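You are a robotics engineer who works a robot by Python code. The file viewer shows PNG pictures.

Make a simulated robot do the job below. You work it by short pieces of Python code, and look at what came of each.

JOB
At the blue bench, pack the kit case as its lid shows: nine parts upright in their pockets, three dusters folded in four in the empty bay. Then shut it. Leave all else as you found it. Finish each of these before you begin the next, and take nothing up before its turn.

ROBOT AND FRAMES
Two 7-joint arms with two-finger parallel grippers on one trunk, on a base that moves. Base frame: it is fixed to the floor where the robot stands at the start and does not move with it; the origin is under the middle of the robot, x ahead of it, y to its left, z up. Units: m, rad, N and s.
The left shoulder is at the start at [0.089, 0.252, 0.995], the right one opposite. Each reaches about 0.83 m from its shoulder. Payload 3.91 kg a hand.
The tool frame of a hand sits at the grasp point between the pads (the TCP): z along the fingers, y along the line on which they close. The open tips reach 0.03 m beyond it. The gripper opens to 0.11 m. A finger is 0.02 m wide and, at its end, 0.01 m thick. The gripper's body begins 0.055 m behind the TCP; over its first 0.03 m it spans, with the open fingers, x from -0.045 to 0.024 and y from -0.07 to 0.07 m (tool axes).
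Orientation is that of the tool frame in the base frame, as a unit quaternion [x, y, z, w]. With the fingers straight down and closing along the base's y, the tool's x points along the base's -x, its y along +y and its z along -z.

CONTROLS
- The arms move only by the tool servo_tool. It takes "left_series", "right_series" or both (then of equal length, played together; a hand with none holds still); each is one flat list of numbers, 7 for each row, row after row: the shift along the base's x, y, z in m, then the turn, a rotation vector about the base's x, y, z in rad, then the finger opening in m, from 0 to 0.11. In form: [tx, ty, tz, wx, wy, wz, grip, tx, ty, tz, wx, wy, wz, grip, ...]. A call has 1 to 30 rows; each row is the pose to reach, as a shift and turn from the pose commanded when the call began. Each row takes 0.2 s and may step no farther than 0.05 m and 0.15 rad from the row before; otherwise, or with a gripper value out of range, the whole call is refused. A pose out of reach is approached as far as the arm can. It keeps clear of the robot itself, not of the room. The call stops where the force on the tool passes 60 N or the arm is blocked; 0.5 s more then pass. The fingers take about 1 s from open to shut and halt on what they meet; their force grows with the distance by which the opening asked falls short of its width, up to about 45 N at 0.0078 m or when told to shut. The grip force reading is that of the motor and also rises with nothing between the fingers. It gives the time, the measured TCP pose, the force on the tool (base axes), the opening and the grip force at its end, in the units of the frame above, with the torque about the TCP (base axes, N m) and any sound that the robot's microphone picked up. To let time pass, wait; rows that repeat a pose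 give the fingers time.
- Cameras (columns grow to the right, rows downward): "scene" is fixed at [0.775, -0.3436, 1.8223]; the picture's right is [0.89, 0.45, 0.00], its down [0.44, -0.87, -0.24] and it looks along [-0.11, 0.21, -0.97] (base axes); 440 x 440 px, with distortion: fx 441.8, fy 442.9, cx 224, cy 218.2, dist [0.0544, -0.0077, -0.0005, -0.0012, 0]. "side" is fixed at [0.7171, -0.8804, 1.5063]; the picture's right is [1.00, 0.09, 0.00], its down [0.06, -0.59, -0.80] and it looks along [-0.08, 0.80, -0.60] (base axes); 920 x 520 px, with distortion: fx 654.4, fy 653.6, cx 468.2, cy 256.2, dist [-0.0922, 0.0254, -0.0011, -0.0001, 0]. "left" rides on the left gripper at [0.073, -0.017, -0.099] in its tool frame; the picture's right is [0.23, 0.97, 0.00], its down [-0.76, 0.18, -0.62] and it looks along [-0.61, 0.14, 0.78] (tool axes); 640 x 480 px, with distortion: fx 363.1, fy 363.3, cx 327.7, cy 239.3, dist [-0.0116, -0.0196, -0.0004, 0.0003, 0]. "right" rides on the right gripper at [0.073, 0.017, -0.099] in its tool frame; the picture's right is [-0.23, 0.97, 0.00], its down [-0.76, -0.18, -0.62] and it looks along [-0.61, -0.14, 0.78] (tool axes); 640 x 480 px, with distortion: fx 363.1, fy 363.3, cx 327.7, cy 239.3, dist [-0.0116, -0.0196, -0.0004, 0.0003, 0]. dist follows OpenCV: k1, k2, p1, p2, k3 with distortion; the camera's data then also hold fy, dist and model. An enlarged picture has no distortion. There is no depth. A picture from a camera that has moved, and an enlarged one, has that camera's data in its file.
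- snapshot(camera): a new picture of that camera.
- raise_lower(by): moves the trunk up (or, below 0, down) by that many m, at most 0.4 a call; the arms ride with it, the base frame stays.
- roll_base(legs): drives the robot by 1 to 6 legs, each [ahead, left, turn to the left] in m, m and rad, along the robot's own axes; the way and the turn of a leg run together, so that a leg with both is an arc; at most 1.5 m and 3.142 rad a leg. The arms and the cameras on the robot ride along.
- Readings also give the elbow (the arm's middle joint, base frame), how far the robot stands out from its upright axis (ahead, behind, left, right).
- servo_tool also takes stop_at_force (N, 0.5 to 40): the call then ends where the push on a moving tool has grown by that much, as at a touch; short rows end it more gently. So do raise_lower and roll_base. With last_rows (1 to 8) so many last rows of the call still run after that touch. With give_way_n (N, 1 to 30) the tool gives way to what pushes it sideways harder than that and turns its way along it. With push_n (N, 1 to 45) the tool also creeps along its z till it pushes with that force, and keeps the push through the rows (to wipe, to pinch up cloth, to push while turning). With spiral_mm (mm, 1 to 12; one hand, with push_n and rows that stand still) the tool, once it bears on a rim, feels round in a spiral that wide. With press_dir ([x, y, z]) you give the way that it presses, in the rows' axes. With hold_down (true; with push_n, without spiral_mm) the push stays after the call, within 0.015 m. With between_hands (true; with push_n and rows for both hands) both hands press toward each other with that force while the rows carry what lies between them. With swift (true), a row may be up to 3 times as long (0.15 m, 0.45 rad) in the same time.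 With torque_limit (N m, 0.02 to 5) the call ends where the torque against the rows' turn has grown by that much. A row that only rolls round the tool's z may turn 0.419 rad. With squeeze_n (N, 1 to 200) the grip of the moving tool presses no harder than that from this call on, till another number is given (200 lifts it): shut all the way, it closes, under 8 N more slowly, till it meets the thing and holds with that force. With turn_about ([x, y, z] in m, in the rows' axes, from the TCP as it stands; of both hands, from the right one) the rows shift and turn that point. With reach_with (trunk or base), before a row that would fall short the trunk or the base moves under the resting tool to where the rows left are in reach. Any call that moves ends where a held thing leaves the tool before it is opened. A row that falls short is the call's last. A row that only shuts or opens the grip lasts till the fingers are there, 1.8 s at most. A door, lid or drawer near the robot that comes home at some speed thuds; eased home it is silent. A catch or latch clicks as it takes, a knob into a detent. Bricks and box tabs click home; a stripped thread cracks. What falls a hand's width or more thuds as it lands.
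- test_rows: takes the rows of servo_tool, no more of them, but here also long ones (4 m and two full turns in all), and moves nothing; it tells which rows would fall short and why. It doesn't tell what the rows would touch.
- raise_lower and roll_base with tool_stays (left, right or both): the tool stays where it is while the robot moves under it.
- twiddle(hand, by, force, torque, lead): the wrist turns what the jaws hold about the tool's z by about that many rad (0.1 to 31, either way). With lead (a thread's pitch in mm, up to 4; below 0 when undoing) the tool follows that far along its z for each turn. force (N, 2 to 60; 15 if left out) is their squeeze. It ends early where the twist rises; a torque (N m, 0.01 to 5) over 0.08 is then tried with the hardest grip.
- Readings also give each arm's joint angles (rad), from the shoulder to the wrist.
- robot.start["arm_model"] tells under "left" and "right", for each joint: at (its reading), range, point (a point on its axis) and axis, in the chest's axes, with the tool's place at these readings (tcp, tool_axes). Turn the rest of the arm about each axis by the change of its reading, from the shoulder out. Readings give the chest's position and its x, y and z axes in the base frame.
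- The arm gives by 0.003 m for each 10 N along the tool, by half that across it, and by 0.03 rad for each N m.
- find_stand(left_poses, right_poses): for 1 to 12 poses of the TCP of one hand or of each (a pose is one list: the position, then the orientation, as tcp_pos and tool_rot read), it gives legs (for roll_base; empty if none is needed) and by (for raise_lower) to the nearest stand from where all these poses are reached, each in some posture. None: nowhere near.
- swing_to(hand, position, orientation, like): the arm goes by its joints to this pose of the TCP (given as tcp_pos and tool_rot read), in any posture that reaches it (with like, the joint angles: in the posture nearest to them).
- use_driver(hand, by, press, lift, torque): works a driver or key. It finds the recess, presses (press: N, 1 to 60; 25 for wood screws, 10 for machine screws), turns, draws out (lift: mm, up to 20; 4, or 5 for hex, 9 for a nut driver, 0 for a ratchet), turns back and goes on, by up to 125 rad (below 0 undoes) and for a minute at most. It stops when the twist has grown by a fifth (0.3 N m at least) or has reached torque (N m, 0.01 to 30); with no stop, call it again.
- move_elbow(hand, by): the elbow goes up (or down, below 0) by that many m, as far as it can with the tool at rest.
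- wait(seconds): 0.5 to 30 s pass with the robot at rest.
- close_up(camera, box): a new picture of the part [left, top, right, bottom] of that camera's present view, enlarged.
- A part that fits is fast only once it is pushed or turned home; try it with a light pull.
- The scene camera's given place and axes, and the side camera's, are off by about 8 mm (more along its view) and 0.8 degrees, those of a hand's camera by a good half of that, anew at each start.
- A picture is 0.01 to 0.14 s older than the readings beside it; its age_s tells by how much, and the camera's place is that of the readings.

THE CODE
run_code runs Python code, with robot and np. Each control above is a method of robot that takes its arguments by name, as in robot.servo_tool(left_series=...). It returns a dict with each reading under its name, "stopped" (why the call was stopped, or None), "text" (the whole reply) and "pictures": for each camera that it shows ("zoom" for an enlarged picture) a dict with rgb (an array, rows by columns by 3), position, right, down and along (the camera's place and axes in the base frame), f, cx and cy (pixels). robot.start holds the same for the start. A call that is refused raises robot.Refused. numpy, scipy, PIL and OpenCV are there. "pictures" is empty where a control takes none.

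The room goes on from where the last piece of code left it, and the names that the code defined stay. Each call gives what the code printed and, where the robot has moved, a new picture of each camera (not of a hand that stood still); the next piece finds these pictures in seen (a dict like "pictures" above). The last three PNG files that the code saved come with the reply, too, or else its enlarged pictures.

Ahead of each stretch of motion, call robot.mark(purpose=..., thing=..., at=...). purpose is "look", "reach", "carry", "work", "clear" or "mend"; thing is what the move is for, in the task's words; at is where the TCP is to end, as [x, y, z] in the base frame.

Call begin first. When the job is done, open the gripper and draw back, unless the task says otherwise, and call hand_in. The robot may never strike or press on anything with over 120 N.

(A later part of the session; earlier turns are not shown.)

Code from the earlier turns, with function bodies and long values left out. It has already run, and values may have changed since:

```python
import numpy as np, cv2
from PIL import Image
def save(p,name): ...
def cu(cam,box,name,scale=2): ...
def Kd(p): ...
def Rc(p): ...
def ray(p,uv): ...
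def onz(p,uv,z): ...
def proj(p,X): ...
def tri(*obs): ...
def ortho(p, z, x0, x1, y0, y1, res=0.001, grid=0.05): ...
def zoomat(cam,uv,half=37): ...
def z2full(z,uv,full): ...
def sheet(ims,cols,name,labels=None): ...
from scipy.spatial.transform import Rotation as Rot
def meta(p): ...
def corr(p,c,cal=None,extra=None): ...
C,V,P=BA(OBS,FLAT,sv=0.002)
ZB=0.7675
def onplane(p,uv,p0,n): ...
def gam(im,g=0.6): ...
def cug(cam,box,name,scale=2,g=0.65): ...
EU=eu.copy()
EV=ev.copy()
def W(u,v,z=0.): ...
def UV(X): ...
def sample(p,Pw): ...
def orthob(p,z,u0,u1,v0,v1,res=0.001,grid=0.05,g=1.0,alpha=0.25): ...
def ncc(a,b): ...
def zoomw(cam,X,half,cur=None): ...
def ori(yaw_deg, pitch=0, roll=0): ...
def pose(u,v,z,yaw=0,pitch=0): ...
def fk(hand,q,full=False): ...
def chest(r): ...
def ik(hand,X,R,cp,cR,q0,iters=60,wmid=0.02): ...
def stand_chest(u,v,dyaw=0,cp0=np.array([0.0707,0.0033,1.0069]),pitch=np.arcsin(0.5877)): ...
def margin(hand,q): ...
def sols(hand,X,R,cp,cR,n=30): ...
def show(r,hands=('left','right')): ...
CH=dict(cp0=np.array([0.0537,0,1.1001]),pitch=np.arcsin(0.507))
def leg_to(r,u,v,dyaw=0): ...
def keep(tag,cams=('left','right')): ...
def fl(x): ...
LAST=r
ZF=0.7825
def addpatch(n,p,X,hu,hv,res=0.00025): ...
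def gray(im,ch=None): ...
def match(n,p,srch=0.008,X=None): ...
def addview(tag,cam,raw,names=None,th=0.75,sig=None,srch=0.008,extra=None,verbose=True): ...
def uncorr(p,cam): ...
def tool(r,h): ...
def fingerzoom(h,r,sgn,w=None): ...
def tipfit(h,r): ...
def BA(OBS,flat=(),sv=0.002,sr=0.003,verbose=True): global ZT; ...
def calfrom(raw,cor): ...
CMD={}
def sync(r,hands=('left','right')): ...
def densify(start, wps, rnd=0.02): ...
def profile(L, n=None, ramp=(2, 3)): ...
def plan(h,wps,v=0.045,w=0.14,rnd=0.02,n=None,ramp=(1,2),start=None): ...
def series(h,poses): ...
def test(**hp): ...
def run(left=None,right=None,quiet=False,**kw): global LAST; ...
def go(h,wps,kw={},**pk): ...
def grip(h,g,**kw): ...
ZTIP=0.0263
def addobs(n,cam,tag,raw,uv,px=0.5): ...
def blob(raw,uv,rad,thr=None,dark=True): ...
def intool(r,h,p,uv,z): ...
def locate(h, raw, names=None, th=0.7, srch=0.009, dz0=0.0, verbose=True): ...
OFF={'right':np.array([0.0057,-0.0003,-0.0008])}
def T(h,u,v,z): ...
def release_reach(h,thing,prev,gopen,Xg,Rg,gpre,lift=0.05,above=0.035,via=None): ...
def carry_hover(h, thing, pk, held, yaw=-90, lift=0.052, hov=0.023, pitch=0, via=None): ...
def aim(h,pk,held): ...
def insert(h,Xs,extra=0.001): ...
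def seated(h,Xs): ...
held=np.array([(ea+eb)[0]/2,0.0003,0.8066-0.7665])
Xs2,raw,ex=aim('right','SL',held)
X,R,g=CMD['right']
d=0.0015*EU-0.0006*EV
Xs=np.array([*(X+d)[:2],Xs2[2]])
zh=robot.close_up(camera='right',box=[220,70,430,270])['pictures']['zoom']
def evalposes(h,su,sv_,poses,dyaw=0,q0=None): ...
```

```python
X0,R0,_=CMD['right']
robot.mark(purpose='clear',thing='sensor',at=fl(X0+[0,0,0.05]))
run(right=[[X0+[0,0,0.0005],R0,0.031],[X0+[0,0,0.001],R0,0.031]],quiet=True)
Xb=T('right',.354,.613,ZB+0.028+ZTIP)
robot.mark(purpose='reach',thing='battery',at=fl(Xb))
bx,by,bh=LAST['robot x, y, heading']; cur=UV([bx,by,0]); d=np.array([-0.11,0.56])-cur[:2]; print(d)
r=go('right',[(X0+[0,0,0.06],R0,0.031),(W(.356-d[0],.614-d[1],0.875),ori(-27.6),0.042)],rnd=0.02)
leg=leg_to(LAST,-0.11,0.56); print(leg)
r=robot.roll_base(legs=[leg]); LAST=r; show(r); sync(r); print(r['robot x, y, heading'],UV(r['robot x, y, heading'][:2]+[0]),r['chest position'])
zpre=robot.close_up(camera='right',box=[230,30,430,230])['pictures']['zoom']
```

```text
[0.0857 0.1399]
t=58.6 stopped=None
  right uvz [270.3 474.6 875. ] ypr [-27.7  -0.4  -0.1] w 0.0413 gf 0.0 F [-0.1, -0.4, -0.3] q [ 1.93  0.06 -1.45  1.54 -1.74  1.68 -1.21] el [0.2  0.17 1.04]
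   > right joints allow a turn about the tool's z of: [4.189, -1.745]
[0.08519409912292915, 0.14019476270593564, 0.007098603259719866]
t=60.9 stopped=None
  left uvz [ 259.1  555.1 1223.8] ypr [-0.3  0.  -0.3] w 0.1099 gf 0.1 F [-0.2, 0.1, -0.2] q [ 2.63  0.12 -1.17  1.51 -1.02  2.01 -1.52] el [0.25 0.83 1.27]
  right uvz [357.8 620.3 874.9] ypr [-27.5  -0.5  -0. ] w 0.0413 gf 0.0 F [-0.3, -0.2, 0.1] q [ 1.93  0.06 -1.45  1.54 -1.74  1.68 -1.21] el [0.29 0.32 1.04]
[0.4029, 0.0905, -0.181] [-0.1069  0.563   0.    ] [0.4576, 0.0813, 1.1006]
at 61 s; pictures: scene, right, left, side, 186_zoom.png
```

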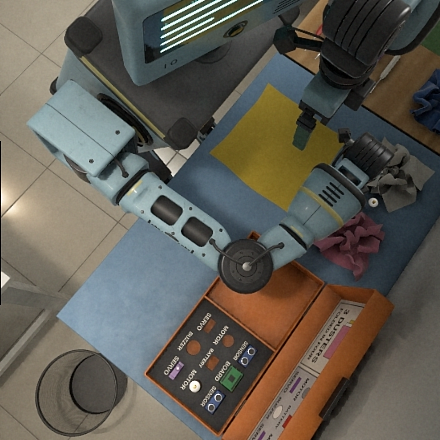

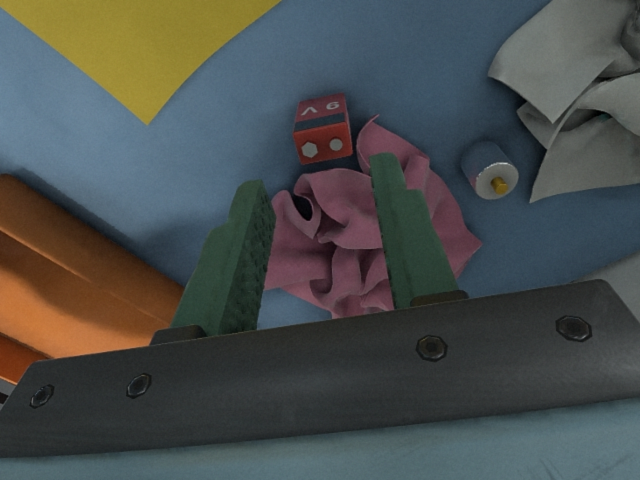

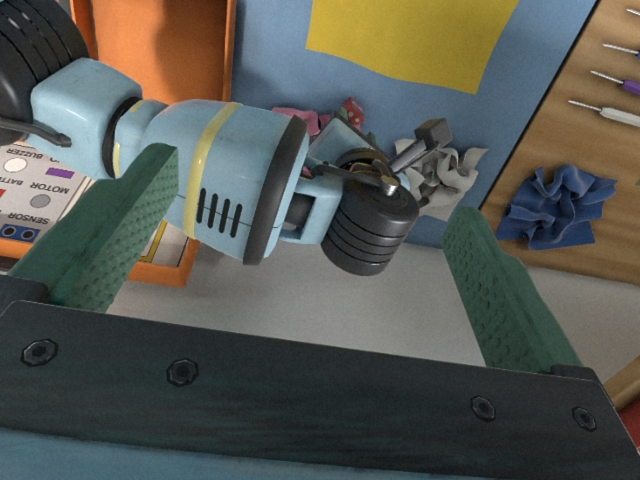

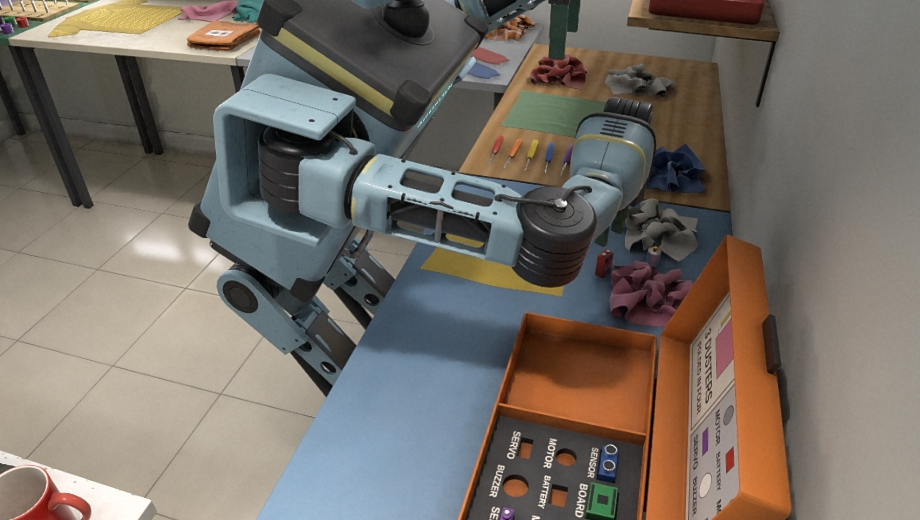

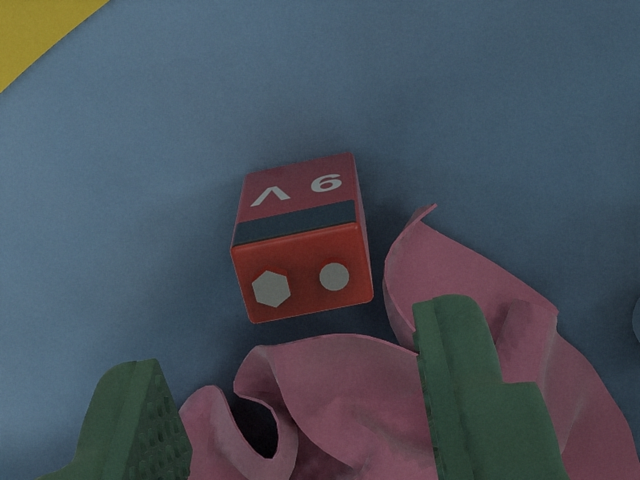

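```python
zc=corr(zpre,'right'); raw=robot.snapshot(camera='right')['pictures']['right']; pc=corr(raw,'right')
print('term',UV(onz(zc,(271,289),0.8145)),UV(onz(zc,(334,277),0.8145)))
bb=[UV(onz(zc,uv,0.7667)) for uv in((246,173),(354,152))]; print('bottom',bb,np.degrees(np.arctan2(-(bb[1]-bb[0])[0],(bb[1]-bb[0])[1])))
tt=np.array([UV(onz(zc,uv,0.8107)) for uv in((230,249),(361,222),(374,301),(250,325))]); print('top',tt,tt.mean(0))
print('y3',UV(onz(pc,(147,125),0.7675)),UV(P['y3']))
print('mot2',UV(onz(pc,(502,187.5),0.8029)),UV(P['mot2']))
```

```text
term [0.3534 0.6159 0.8145] [0.3595 0.627  0.8145]
bottom [array([0.3426, 0.6145, 0.7667]), array([0.3554, 0.6369, 0.7667])] -29.79610986386384
top [[0.3431 0.6142 0.8107]
 [0.3556 0.6371 0.8107]
 [0.3701 0.6289 0.8107]
 [0.3576 0.6059 0.8107]] [0.3566 0.6215 0.8107]
y3 [0.2939 0.5374 0.7675] [0.2925 0.531  0.7673]
mot2 [0.4402 0.6766 0.8029] [0.4387 0.6686 0.8037]
at 61 s; pictures: none, as the robot has not moved
```

```python
Rb=ori(-29.0)
r=go('right',[(W(.3566,.6215,0.862),Rb,0.040),(W(.3566,.6215,0.8215),Rb,0.040)],v=0.025,rnd=0.005)
r=grip('right',0.0,squeeze_n=15); GR=LAST
zg=robot.close_up(camera='right',box=[240,90,400,250])['pictures']['zoom']
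```

```text
t=62.1 stopped=None
  right uvz [356.4 621.7 821.6] ypr [-28.9  -0.   -0.3] w 0.0413 gf 0.0 F [-0.4, -0.2, -0.2] q [ 1.86  0.06 -1.52  1.52 -1.82  1.6  -1.19] el [0.29 0.32 1.01]
   > right joints allow a turn about the tool's z of: [4.363, -1.745]
t=63.6 stopped=None
  right uvz [356.5 621.7 821.4] ypr [-28.9  -0.   -0.3] w 0.0259 gf 13.1 F [-0.3, -0.3, -0.2] q [ 1.86  0.06 -1.52  1.52 -1.82  1.6  -1.19] el [0.29 0.32 1.01]
   > right joints allow a turn about the tool's z of: [4.363, -1.745]
at 64 s; pictures: scene, right, side, 191_zoom.png
```

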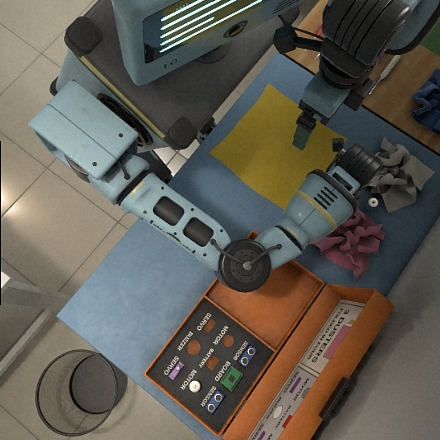

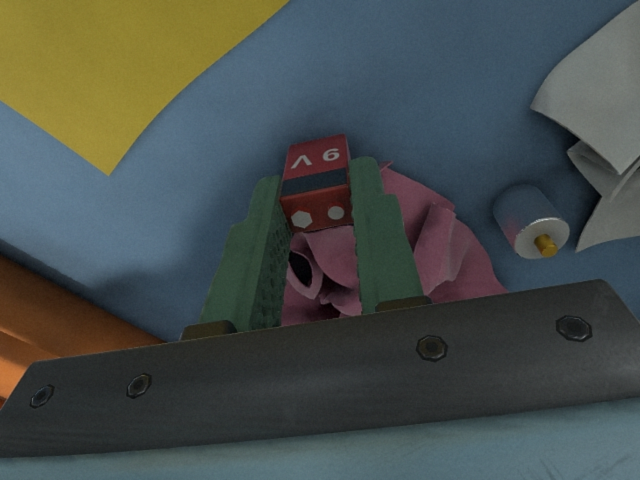

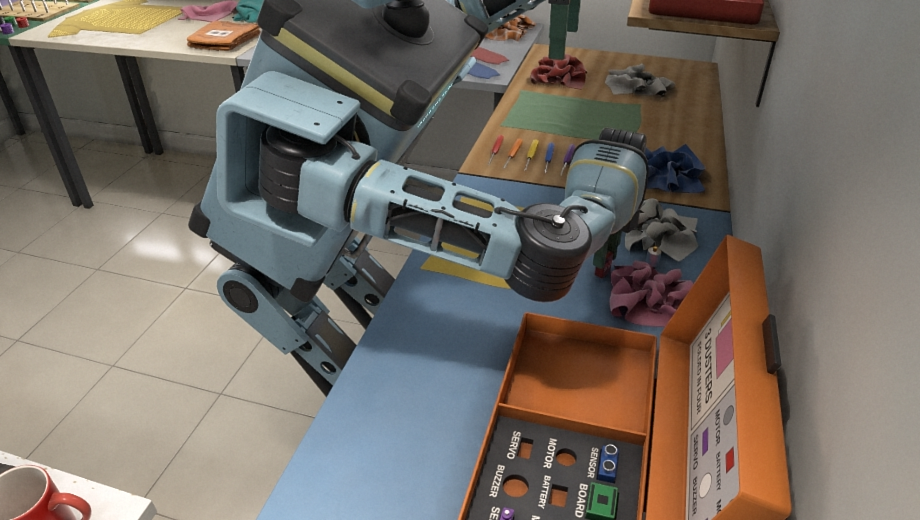

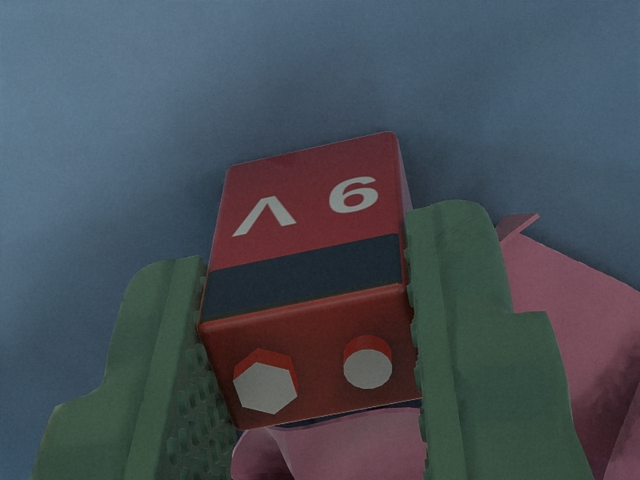

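```python
zc=corr(zg,'right')
b=[intool(GR,'right',zc,uv,0.7667) for uv in((228,166),(396,129))]; t=[intool(GR,'right',zc,uv,0.8107) for uv in((198,327),(406,285),(238,431))]; print(b,t)
held=np.array([(b[0][0]+b[1][0])/2-0.0083,(b[0][1]+b[1][1])/2,0.8214-0.7667]); print(held)
OFF['right']=np.array([0.002,0.005,-0.0005])
r=carry_hover('right','battery','BAT',held,yaw=0,lift=0.058,hov=0.025)
Xs,raw,ex=aim('right','BAT',held)
zh=robot.close_up(camera='right',box=[240,90,400,250])['pictures']['zoom']
```

```text
[array([ 0.008 , -0.0135,  0.0548]), array([0.008 , 0.0122, 0.0547])] [array([ 0.0075, -0.0132,  0.0108]), array([0.0076, 0.012 , 0.0107]), array([-0.0086, -0.0132,  0.0108])]
[-0.0003 -0.0006  0.0547]
t=67.3 stopped=None
  right uvz [354.3 143.2 846.8] ypr [-0.2  0.1  0. ] w 0.0259 gf 13.6 F [0.0, -0.4, -0.6] q [ 1.83  1.29 -1.4   1.87 -1.68  1.5  -2.56] el [ 0.08 -0.    1.06]
   > right joints allow a turn about the tool's z of: [5.585, -0.349]
locate 11 rms px 0.09 map-told uvz [-7.  -0.4  0.5] rot [ 1.  -1.8  5.2]
['tSLa', 'tSLb', 'tSRb', 'tMLa', 'tMLb', 'tBATa', 'tBATb', 'tMRa', 'tMRb', 'tVRa', 'tVRb'] part base (map) [348.  142.7 792.7] to go [  5.   -5.7 -21.2]
at 67 s; pictures: scene, right, side, 195_zoom.png
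```

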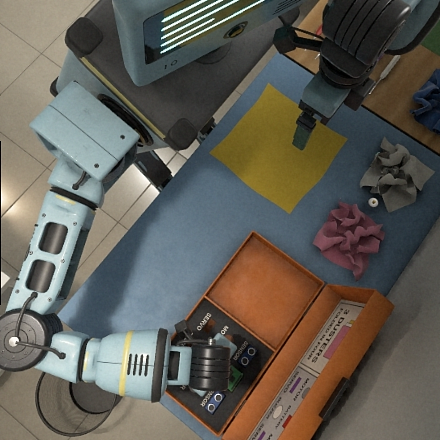

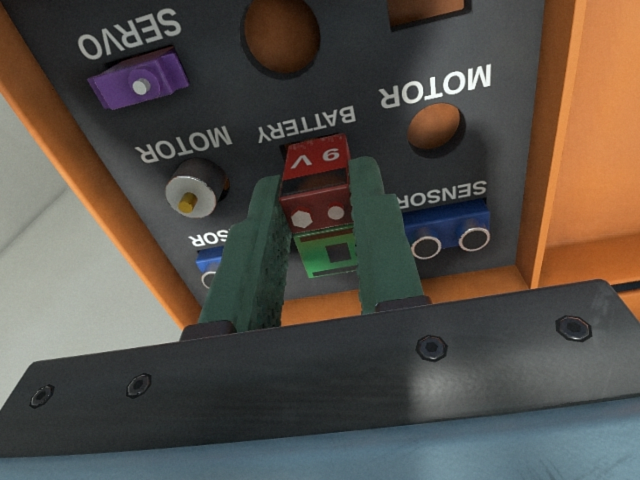

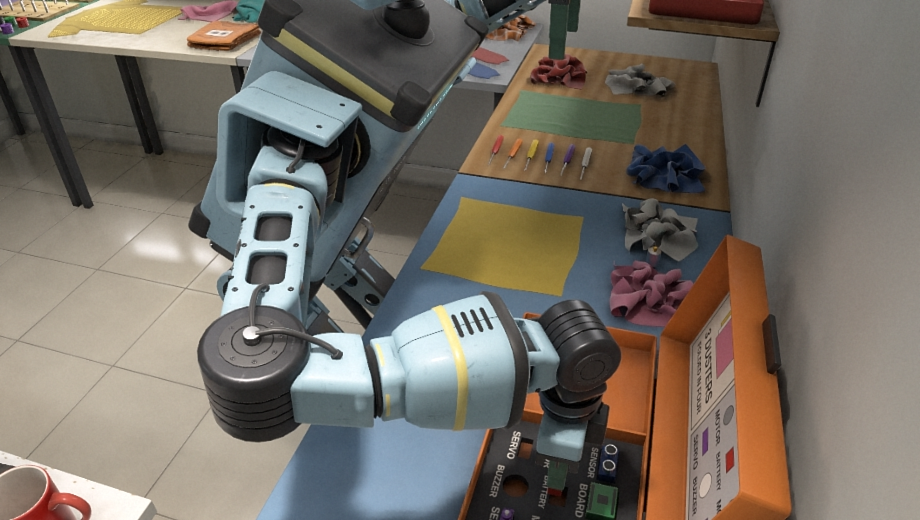

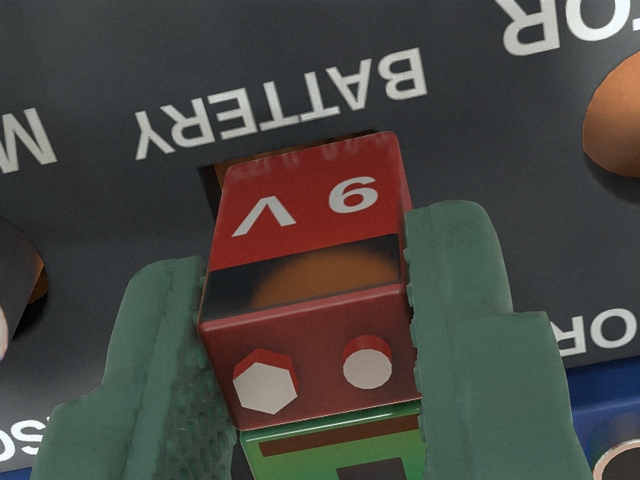

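```python
r=insert('right',Xs,0.0005)
assert seated('right',Xs)
Xg=W(.4402,.6760,0.7667+0.0145+ZTIP)
print(test(right=plan('right',[(Xg+[0,0,.05],ori(-85),0.05),(Xg,ori(-85),0.05)])))
r=release_reach('right','motor','battery',0.035,Xg+[0,0,0.035],ori(-85),0.038,lift=0.04,above=0.03,via=[(W(.34,.45,.872),ori(-45),0.038)])
zpre=robot.close_up(camera='right',box=[230,60,430,240])['pictures']['zoom']
```

```text
t=69.1 stopped=None
  right uvz [359.3 137.5 825.1] ypr [-0.2  0.1  0. ] w 0.0259 gf 12.7 F [-0.3, 0.0, 0.1] q [ 1.78  1.27 -1.41  1.83 -1.7   1.45 -2.58] el [0.08 0.   1.05]
   > right joints allow a turn about the tool's z of: [5.585, -0.349]
above seat mm -0.5
every row is in reach
t=73.9 stopped=None
  right uvz [440.  675.8 842.9] ypr [-85.    0.2   0.1] w 0.0378 gf 0.0 F [-0.2, -0.1, -0.1] q [ 1.92 -0.22 -1.44  0.91 -1.82  1.59 -0.55] el [0.28 0.41 1.03]
   > right joints allow a turn about the tool's z of: [3.665, -2.443]
at 74 s; pictures: scene, right, side, 201_zoom.png
```

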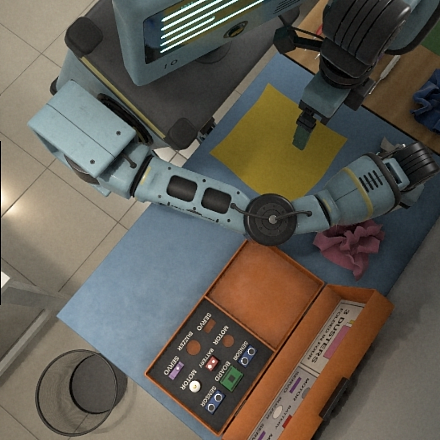

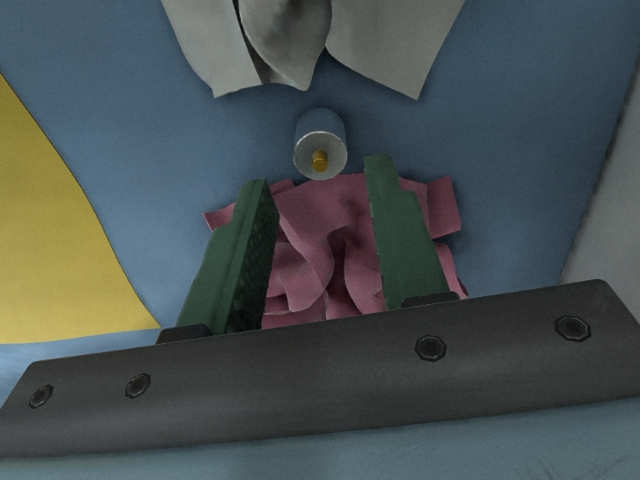

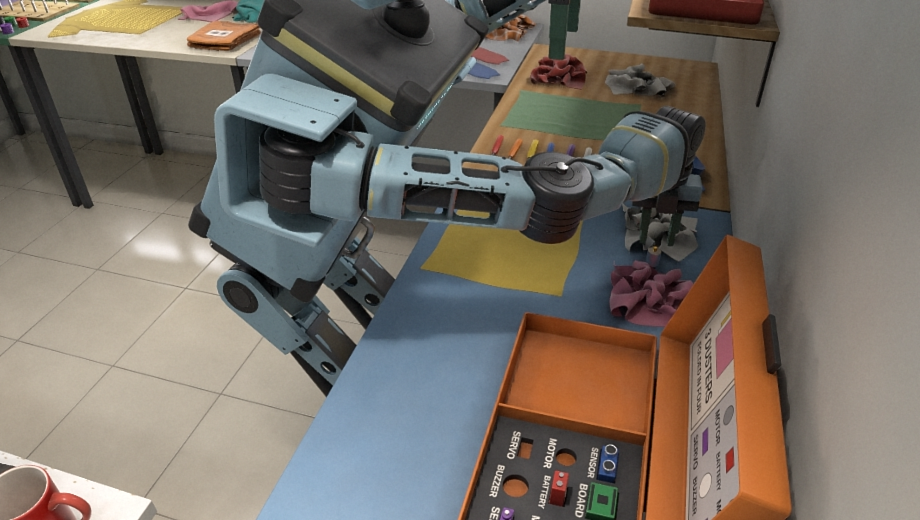

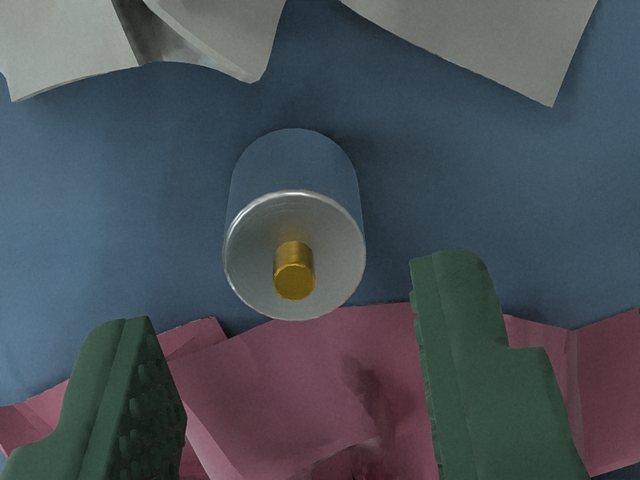

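```python
zc=corr(zpre,'right'); m=onz(zc,(294,282),0.8029); print(UV(m), UV(onz(zc,(294,128),0.7667)))
Rm=CMD['right'][1]
r=go('right',[(np.array([m[0],m[1],0.833]),Rm,0.038),(np.array([m[0],m[1],0.7667+0.0145+ZTIP]),Rm,0.038)],v=0.022,rnd=0.004)
r=grip('right',0.0,squeeze_n=15); GR=LAST
zg=robot.close_up(camera='right',box=[240,110,400,260])['pictures']['zoom']
```

```text
[0.4406 0.6783 0.8029] [0.4417 0.6901 0.7667]
t=74.8 stopped=None
  right uvz [440.5 678.6 807.4] ypr [-84.9   0.2   0.1] w 0.0378 gf 0.0 F [0.1, -0.1, -0.3] q [ 1.86 -0.25 -1.48  0.85 -1.85  1.53 -0.57] el [0.27 0.42 1.02]
   > right joints allow a turn about the tool's z of: [3.665, -2.443]
t=76.3 stopped=None
  right uvz [440.8 678.5 807.6] ypr [-84.9  -0.2  -0. ] w 0.0234 gf 12.0 F [0.1, 0.1, -0.3] q [ 1.86 -0.25 -1.48  0.85 -1.85  1.53 -0.57] el [0.27 0.42 1.02]
   > right joints allow a turn about the tool's z of: [3.665, -2.443]
at 76 s; pictures: scene, right, side, 205_zoom.png
```

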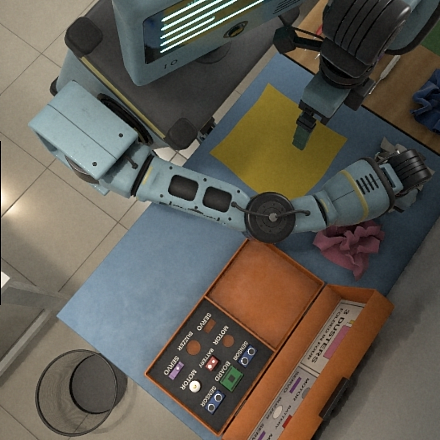

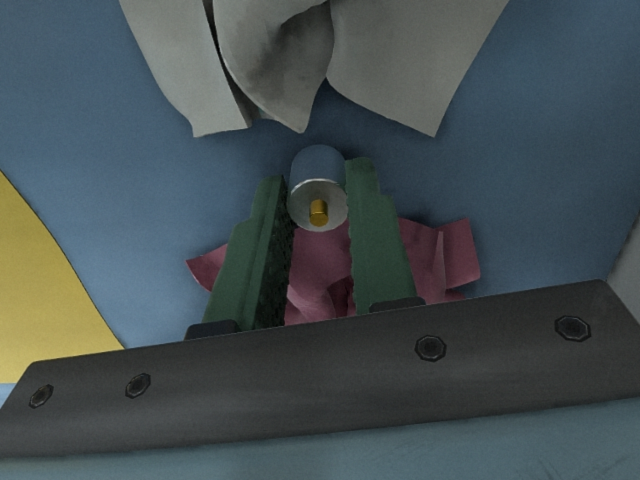

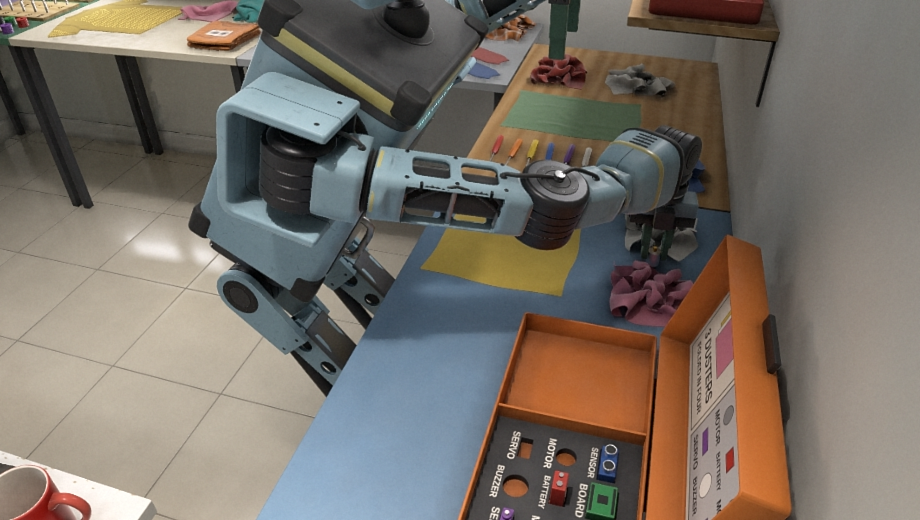

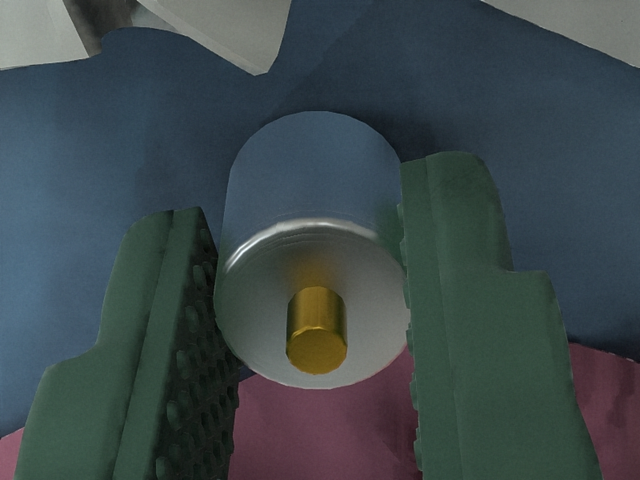

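```python
zc=corr(zg,'right')
for z in (0.8029,0.804): print(intool(GR,'right',zc,(316.5,351),z))
print(intool(GR,'right',zc,(321,111),0.7676))
held=np.array([0.0006,0.0003,0.0402])
OFF['right']=np.array([0.0055,0.001,-0.0005])
r=carry_hover('right','motor','ML',held,yaw=-90,lift=0.062,hov=0.024,via=[(W(.375,.50,0.8692),ori(-88),0)])
Xs,raw,ex=aim('right','ML',held)
zh=robot.close_up(camera='right',box=[240,110,400,260])['pictures']['zoom']
```

```text
[-0.0001  0.0004  0.0047]
[0.0007 0.0006 0.0036]
[0.0117 0.003  0.04  ]
t=80.2 stopped=None
  right uvz [358.2 196.9 831.1] ypr [-89.7  -0.2  -0.1] w 0.0234 gf 12.8 F [0.2, -0.1, -0.6] q [ 1.71  1.18 -1.3   1.92 -1.74  1.53 -0.85] el [0.11 0.02 1.04]
   > right joints allow a turn about the tool's z of: [3.84, -2.094]
locate 8 rms px 0.16 map-told uvz [-6.3 -0.6  0.4] rot [-5.5 -0.7  5.9]
['tSLa', 'tSLb', 'tMLa', 'tBATa', 'tBATb', 'tVLa', 'tVLb', 'tBZa'] part base (map) [352.8 196.2 791.7] to go [  0.2  -0.2 -20.2]
at 80 s; pictures: scene, right, side, 209_zoom.png
```

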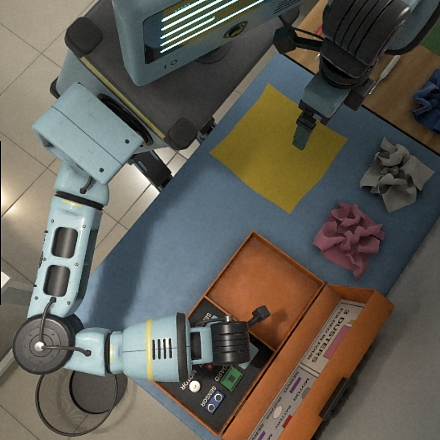

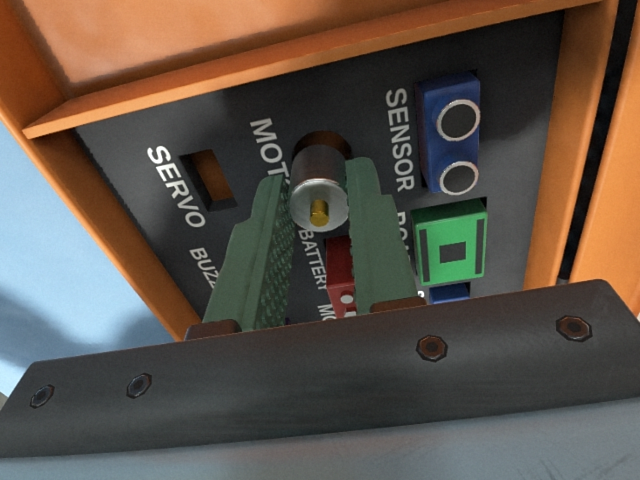

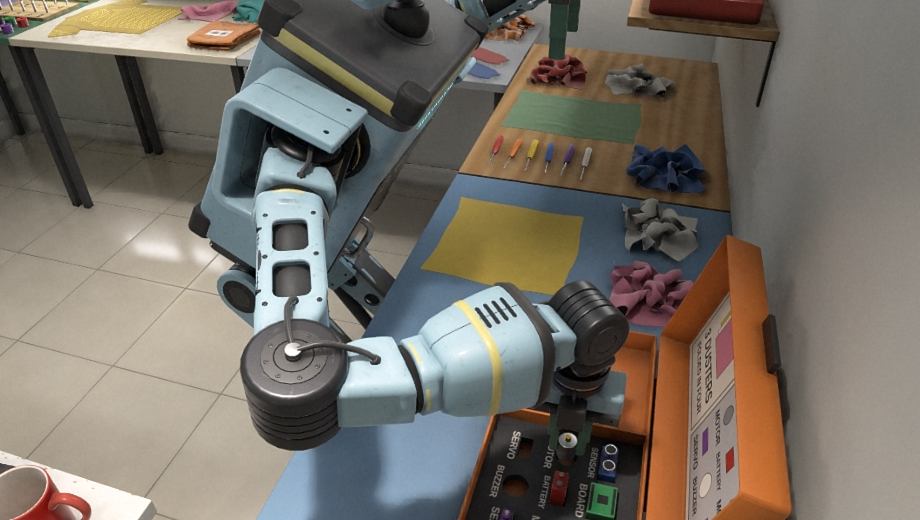

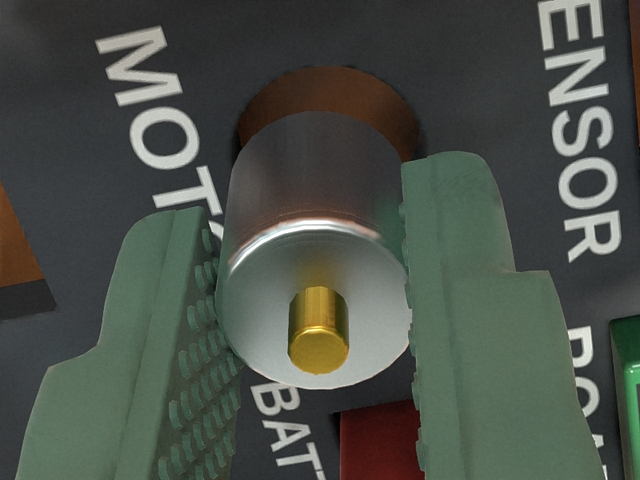

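```python
r=insert('right',Xs,0.0005)
print(seated('right',Xs))
raw=robot.snapshot(camera='right')['pictures']['right']; pc=corr(raw,'right'); X,R=tool(LAST,'right')
def toolray(p,uv,X,R):
    o,v=ray(p,uv); return R.inv().apply(o-X),R.inv().apply(v)
for uv in((607,280),(22,363),(0,410),(640,345),(625,300),(425,298),(368,305),(188,325),(240,318)):
    o,v=toolray(pc,uv,X,R); print(uv,'x=.024:',np.round((o+v*(0.024-o[0])/v[0])*1000,1),'x=.012',np.round((o+v*(0.012-o[0])/v[0])*1000,1))
cug('side',[500,270,700,480],'a.png',1.5,0.8);
```

```text
t=81.6 stopped=None
  right uvz [358.7 196.5 811.9] ypr [-89.9  -0.1   0.1] w 0.0234 gf 12.4 F [0.1, -0.7, 2.8] q [ 1.7   1.17 -1.35  1.9  -1.76  1.48 -0.85] el [0.11 0.02 1.04]
   > right joints allow a turn about the tool's z of: [3.84, -2.094]
above seat mm 1.0
True
(607, 280) x=.024: [ 24.   53.4 -59.9] x=.012 [ 12.   61.5 -50.1]
(22, 363) x=.024: [ 24.  -52.9 -59.9] x=.012 [ 12.  -71.6 -50.1]
(0, 410) x=.024: [ 24.  -50.4 -69.9] x=.012 [ 12.  -68.4 -62.6]
(640, 345) x=.024: [ 24.   51.4 -71.3] x=.012 [ 12.   59.  -64.4]
(625, 300) x=.024: [ 24.   53.6 -64. ] x=.012 [ 12.   61.8 -55.2]
(425, 298) x=.024: [ 24.   26.2 -58. ] x=.012 [ 12.   27.5 -47.7]
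(368, 305) x=.024: [ 24.   16.7 -57.7] x=.012 [ 12.   15.5 -47.3]
(188, 325) x=.024: [ 24.  -17.4 -56.1] x=.012 [ 12.  -27.1 -45.4]
(240, 318) x=.024: [ 24.   -6.9 -56.3] x=.012 [ 12.  -14.  -45.6]
at 82 s; pictures: scene, right, side, a.png
```

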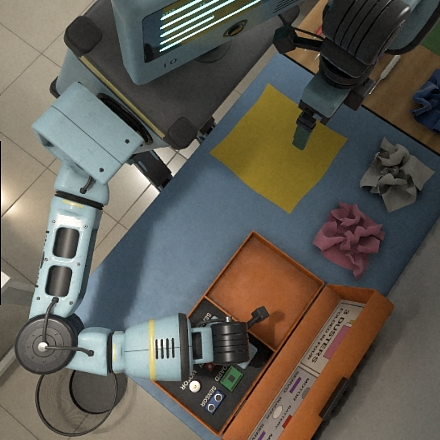

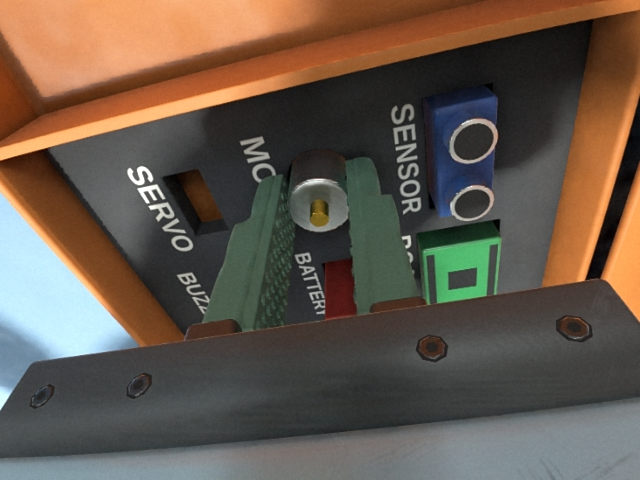

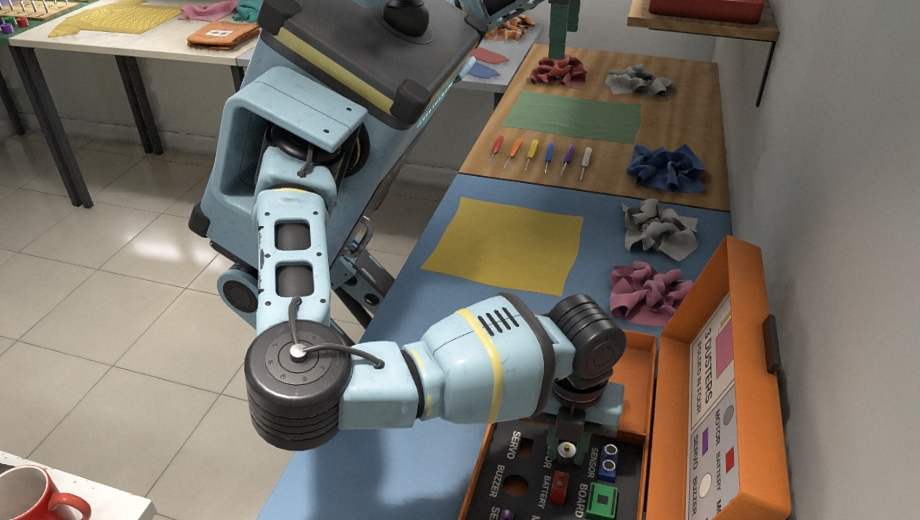

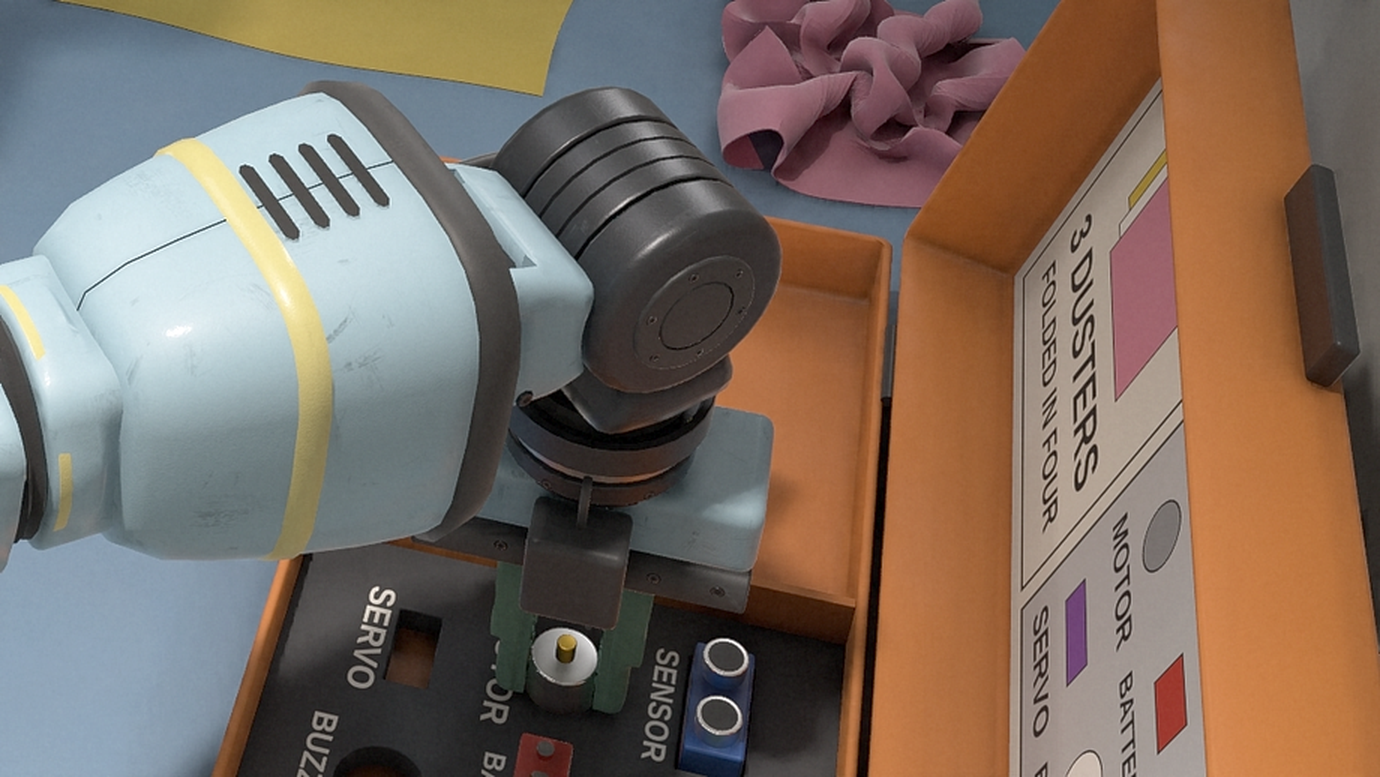

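```python
def boxpts(x0,x1,y0,y1,z0,z1,s=0.008):
    g=[np.linspace(a,b,max(2,int(np.ceil((b-a)/s))+1)) for a,b in((x0,x1),(y0,y1),(z0,z1))]
    Pn=np.stack(np.meshgrid(*g,indexing='ij'),-1); m=np.zeros(Pn.shape[:3],bool)
    m[0]=m[-1]=True; m[:,0]=m[:,-1]=True; m[:,:,0]=m[:,:,-1]=True; return Pn[m]
def handpts(h,w):
    d={}
    f=[]
    for s in(-1,1):
        for (t,z0,z1) in((0.010,0.0,ZTIP),(0.015,-0.058,0.0)):
            a,b=sorted((s*w/2,s*(w/2+t))); f.append(boxpts(-.01,.01,a,b,z0,z1,0.005))
    d['fing']=np.vstack(f)
    d['body']=np.vstack([boxpts(-.024,.024,-.055,.055,-.08,-.058),boxpts(-.027,.027,-.06,.06,-.108,-.08),boxpts(-.047,-.024,-.018,.018,-.105,-.06),boxpts(-.035,.035,-.035,.035,-.15,-.108)])
    cy=0.017 if h=='right' else -0.017
    d['cam']=np.vstack([boxpts(.06,.10,cy-.018,cy+.018,-.125,-.088),boxpts(.03,.07,cy-.012,cy+.012,-.135,-.11)])
    return d
HINGE=np.array([0.457,0.8035]); LIDA=np.radians(106)
def sdbox(Pl,lo,hi):
    c=(np.array(lo)+hi)/2; e=(np.array(hi)-lo)/2; q=np.abs(Pl-c)-e
    return np.linalg.norm(np.maximum(q,0),axis=1)+np.minimum(q.max(1),0)
def envd(Pw,lid=LIDA,extra={}):
    Q=UV(Pw); out={}
    out['wall']=0.590-Q[:,0]
    out['bench']=sdbox(Q,[0,0,0.73],[0.59,2.0,ZB])
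    a=np.array([-np.cos(lid),np.sin(lid)]); n=np.array([np.sin(lid),np.cos(lid)]); r_=Q[:,[0,2]]-HINGE
    L=np.stack([r_@a,Q[:,1],r_@n],1)
    out['lid']=np.min([sdbox(L,[0,.028,.040],[.21,.436,.045]),sdbox(L,[0,.028,0],[.005,.436,.045]),sdbox(L,[.205,.028,0],[.21,.436,.045]),sdbox(L,[0,.028,0],[.21,.032,.045]),sdbox(L,[0,.432,0],[.21,.436,.045]),sdbox(L,[.21,.19,.02],[.22,.275,.045])],0)
    out['case']=np.min([sdbox(Q,[.247,.028,ZB],[.252,.436,.804]),sdbox(Q,[.451,.028,ZB],[.456,.436,.804]),sdbox(Q,[.247,.028,ZB],[.456,.033,.804]),sdbox(Q,[.247,.431,ZB],[.456,.436,.804]),sdbox(Q,[.247,.239,ZB],[.456,.245,.802])],0)
    out['shelf']=sdbox(Q,[.325,.88,1.115],[.59,1.6,1.19])
    out['brk']=sdbox(Q,[.57,.89,.98],[.59,.93,1.12])
    for k,(lo,hi) in extra.items(): out[k]=sdbox(Q,lo,hi)
    return out
def clear(h,X,R,w,q=None,cpR=None,lid=LIDA,extra={},dmap=np.zeros(3),skip=(('fing','bench'),)):
    res={}
    for k,p in handpts(h,w).items():
        for e,dv in envd(X+dmap+R.apply(p),lid,extra).items():
            if (k,e) not in skip: res[k+'-'+e]=dv.min()
    if q is not None:
        cp,cR=cpR; x,T_,pts,_=fk(h,q,True); pts=cp+pts@cR.T+dmap
        el,wr,sh=pts[3],pts[5],pts[1]
        segs={'wrist':(wr[None],0.05),'fore':(np.array([wr+(el-wr)*t for t in np.linspace(.2,.62,6)]),0.06),'elbow':(np.array([wr+(el-wr)*t for t in np.linspace(.6,1,5)]),0.06),'upper':(np.array([el+(sh-el)*t for t in np.linspace(0,1,8)]),0.055)}
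        for k,(p,rad) in segs.items():
            for e,dv in envd(p,lid,extra).items(): res[k+'-'+e]=dv.min()-rad
    return res
def worst(res,n=4): return [(k,round(v*1000)) for k,v in sorted(res.items(),key=lambda kv:kv[1])[:n]]
def tilt(phi,tau,lean=0):
    # wrist lies toward azimuth phi (from +v toward -u), tool tilted by tau; camera underneath
    return Rot.from_rotvec(-np.radians(lean)*EV)*ori(-90+phi,tau)
PINK={'pink':([.37,.49,ZB],[.53,.635,ZB+0.04])}
cpR=chest(LAST); q0=LAST['right_joint angles']
BZ=W(.530,.4395,ZB)
for phi in(0,10,20,30):
  for tau in(25,35):
    for lean in(0,8):
        R=tilt(phi,tau,lean); zt=R.apply([0,0,1]); xt=R.apply([1,0,0])
        tipc=BZ+[0,0,0.0135]+0.003*np.array([zt[0],zt[1],0])/np.hypot(zt[0],zt[1]); X=tipc-ZTIP*zt
        q,e,er,pts=ik('right',X,R,*cpR,q0)
        print(phi,tau,lean,np.round(UV(X)*1000),'cam',np.round(UV(X+R.apply([.073,.017,-.099]))*1000),'err %.3f m %.2f'%(e,margin('right',q)),worst(clear('right',X,R,0.039,q,cpR,extra=PINK),5))
```

```text
0 25 0 [530. 448. 805.] cam [547. 556. 864.] err 0.000 m 0.37 [('body-lid', -2), ('fing-lid', -1), ('body-wall', 0), ('fore-lid', 1), ('wrist-wall', 10)]
0 25 8 [528. 448. 805.] cam [536. 556. 865.] err 0.000 m 0.43 [('body-lid', -2), ('fing-lid', -1), ('fore-lid', 8), ('body-wall', 12), ('fing-pink', 25)]
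0 35 0 [530. 452. 803.] cam [547. 568. 842.] err 0.000 m 0.24 [('fing-lid', -1), ('body-wall', 0), ('cam-pink', 10), ('wrist-wall', 10), ('body-lid', 11)]
0 35 8 [528. 452. 802.] cam [539. 568. 844.] err 0.000 m 0.34 [('fing-lid', 0), ('cam-pink', 9), ('body-wall', 10), ('body-lid', 12), ('fing-pink', 16)]
10 25 0 [529. 447. 805.] cam [527. 557. 864.] err 0.000 m 0.41 [('fing-lid', -2), ('body-lid', -2), ('fore-lid', 3), ('body-wall', 4), ('wrist-wall', 25)]
10 25 8 [526. 448. 804.] cam [516. 557. 862.] err 0.000 m 0.47 [('body-lid', -2), ('fing-lid', -2), ('fore-lid', 14), ('body-wall', 19), ('fing-pink', 27)]
10 35 0 [528. 451. 803.] cam [524. 569. 842.] err 0.000 m 0.34 [('fing-lid', -2), ('body-wall', 7), ('body-lid', 8), ('cam-pink', 10), ('fing-pink', 21)]
10 35 8 [525. 452. 802.] cam [517. 569. 840.] err 0.000 m 0.38 [('fing-lid', -2), ('cam-pink', 6), ('body-lid', 8), ('body-pink', 19), ('fing-pink', 19)]
20 25 0 [527. 447. 805.] cam [506. 554. 864.] err 0.000 m 0.46 [('body-lid', -2), ('fing-lid', -2), ('fore-lid', 6), ('body-wall', 10), ('fing-pink', 25)]
20 25 8 [525. 447. 804.] cam [496. 555. 859.] err 0.000 m 0.50 [('fing-lid', -2), ('body-lid', -2), ('fore-lid', 20), ('fing-pink', 23), ('body-wall', 24)]
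20 35 0 [526. 451. 803.] cam [502. 566. 842.] err 0.000 m 0.39 [('fing-lid', -2), ('body-lid', 5), ('cam-pink', 10), ('body-wall', 16), ('fing-pink', 16)]
20 35 8 [523. 451. 802.] cam [494. 566. 837.] err 0.000 m 0.42 [('fing-lid', -2), ('cam-pink', 2), ('body-lid', 5), ('fing-pink', 15), ('body-pink', 20)]
30 25 0 [526. 447. 805.] cam [487. 549. 864.] err 0.000 m 0.50 [('body-lid', -2), ('fing-lid', -2), ('fore-lid', 10), ('body-wall', 17), ('fing-pink', 21)]
30 25 8 [523. 447. 804.] cam [476. 549. 857.] err 0.000 m 0.54 [('fing-lid', -2), ('body-lid', -2), ('fing-pink', 20), ('cam-pink', 24), ('fore-lid', 26)]
30 35 0 [524. 450. 803.] cam [480. 559. 842.] err 0.000 m 0.45 [('fing-lid', -2), ('body-lid', 1), ('cam-pink', 10), ('fing-pink', 13), ('body-wall', 25)]
30 35 8 [521. 450. 801.] cam [473. 560. 834.] err 0.000 m 0.47 [('fing-lid', -2), ('cam-pink', -1), ('body-lid', 2), ('fing-pink', 12), ('body-pink', 21)]
at 82 s; pictures: none, as the robot has not moved
```

```python
def iknear(h,X,R,cpR,q0,el=None):
    q,e,er,pts=ik(h,X,R,*cpR,q0,25,wmid=0.0); return q,e,er,pts
def checkpath(h,poses,step=3,lid=LIDA,extra={},dmap=np.zeros(3),q0=None,skip=(('fing','bench'),),cpR=None,n=3):
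    cpR=cpR or chest(LAST); q=np.array(LAST[h+'_joint angles'] if q0 is None else q0)
    for i,(X,R,g) in enumerate(poses):
        q,e,er,pts=iknear(h,X,R,cpR,q)
        if i%step==0 or i==len(poses)-1:
            print(i,np.round(UV(X)*1000),'e%.3f m%.2f'%(e,margin(h,q)),'el',np.round(UV(pts[3]),2),worst(clear(h,X,R,g,q,cpR,lid,extra,dmap,skip),n))
    return q
Rz=tilt(15,35); zt=Rz.apply([0,0,1])
DM=-(0.002*EU+0.005*EV)
tipc=BZ-DM+[0,0,0.012]; Xz=tipc-ZTIP*zt; Xpre=Xz-0.055*zt-0.003*EU
X0,R0,_=CMD['right']
st=[X0+[0,0,0.001],R0,0.033]
pl=plan('right',[(X0+[0,0,0.06],R0,0.033),(W(.38,.47,.88),tilt(15,22),0.040),(W(.45,.50,.865),Rz,0.040),(Xpre,Rz,0.040)],v=0.04,rnd=0.025,start=st,ramp=(1,3))
checkpath('right',pl,2,extra=PINK,dmap=DM); print(test(right=pl))
```

```text
0 [358. 196. 837.] e0.000 m0.48 el [0.11 0.01 1.04] [('fing-case', 39), ('fing-lid', 74), ('body-case', 96)]
2 [362. 247. 872.] e0.000 m0.33 el [0.15 0.04 1.05] [('fing-case', 43), ('fing-lid', 80), ('body-lid', 95)]
4 [368. 322. 875.] e0.000 m0.21 el [0.21 0.09 1.04] [('fing-case', 72), ('fing-lid', 75), ('body-lid', 89)]
6 [374. 397. 877.] e0.000 m0.10 el [0.26 0.16 1.04] [('fing-case', 55), ('body-lid', 70), ('fing-lid', 71)]
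8 [388. 469. 878.] e0.000 m0.03 el [0.29 0.24 1.04] [('fing-pink', 46), ('fing-case', 50), ('fing-lid', 53)]
10 [455. 497. 863.] e0.000 m0.04 el [0.3  0.33 1.05] [('fing-pink', 28), ('fing-lid', 39), ('fing-case', 50)]
12 [507. 491. 849.] e0.000 m0.16 el [0.29 0.35 1.05] [('fing-pink', 15), ('fing-lid', 20), ('body-wall', 34)]
13 [517. 490. 846.] e0.000 m0.19 el [0.29 0.36 1.05] [('fing-pink', 15), ('fing-lid', 18), ('body-wall', 23)]
every row is in reach
at 82 s; pictures: scene, side
```

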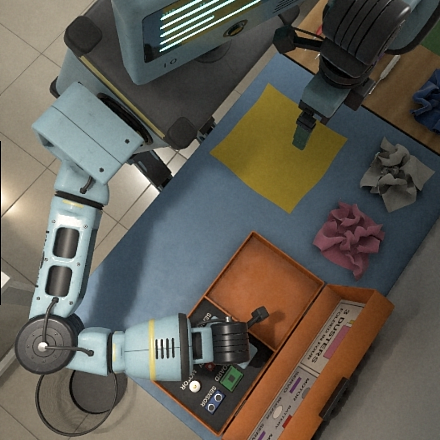

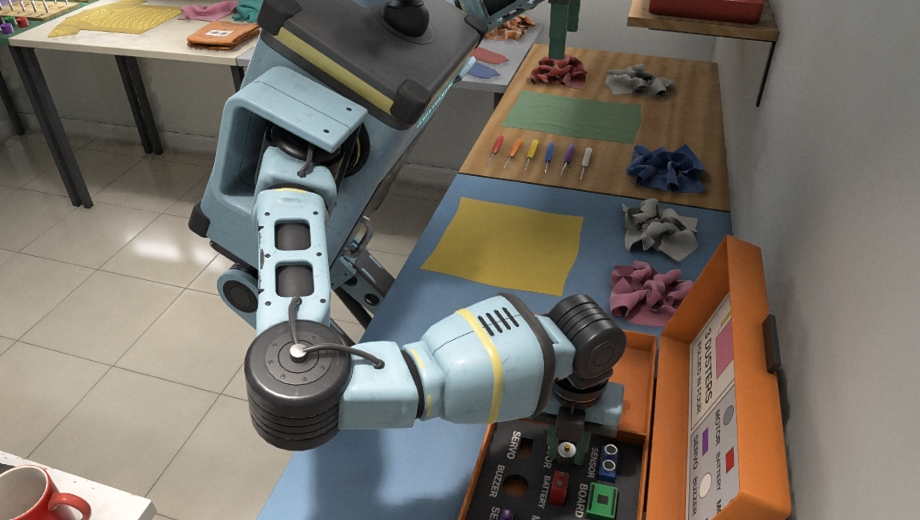

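```python
robot.mark(purpose='clear',thing='motor',at=fl(X0+[0,0,0.05]))
run(right=[[X0+[0,0,0.0005],R0,0.033],[X0+[0,0,0.001],R0,0.033]],quiet=True)
robot.mark(purpose='reach',thing='buzzer',at=fl(Xz))
r=run(right=pl)
zpre=cug('right',[220,40,460,260],'a.png',1.5,0.6)
```

```text
t=85.8 stopped=None
  right uvz [517.2 489.5 846.7] ypr [-75.1  34.8  -0.1] w 0.0392 gf 0.0 F [0.0, -0.3, -0.5] q [ 2.12 -0.1  -1.96  0.9  -1.76  1.68 -0.84] el [0.29 0.37 1.08]
   > right joints allow a turn about the tool's z of: [3.84, -2.094]
at 86 s; pictures: scene, right, side, a.png
```

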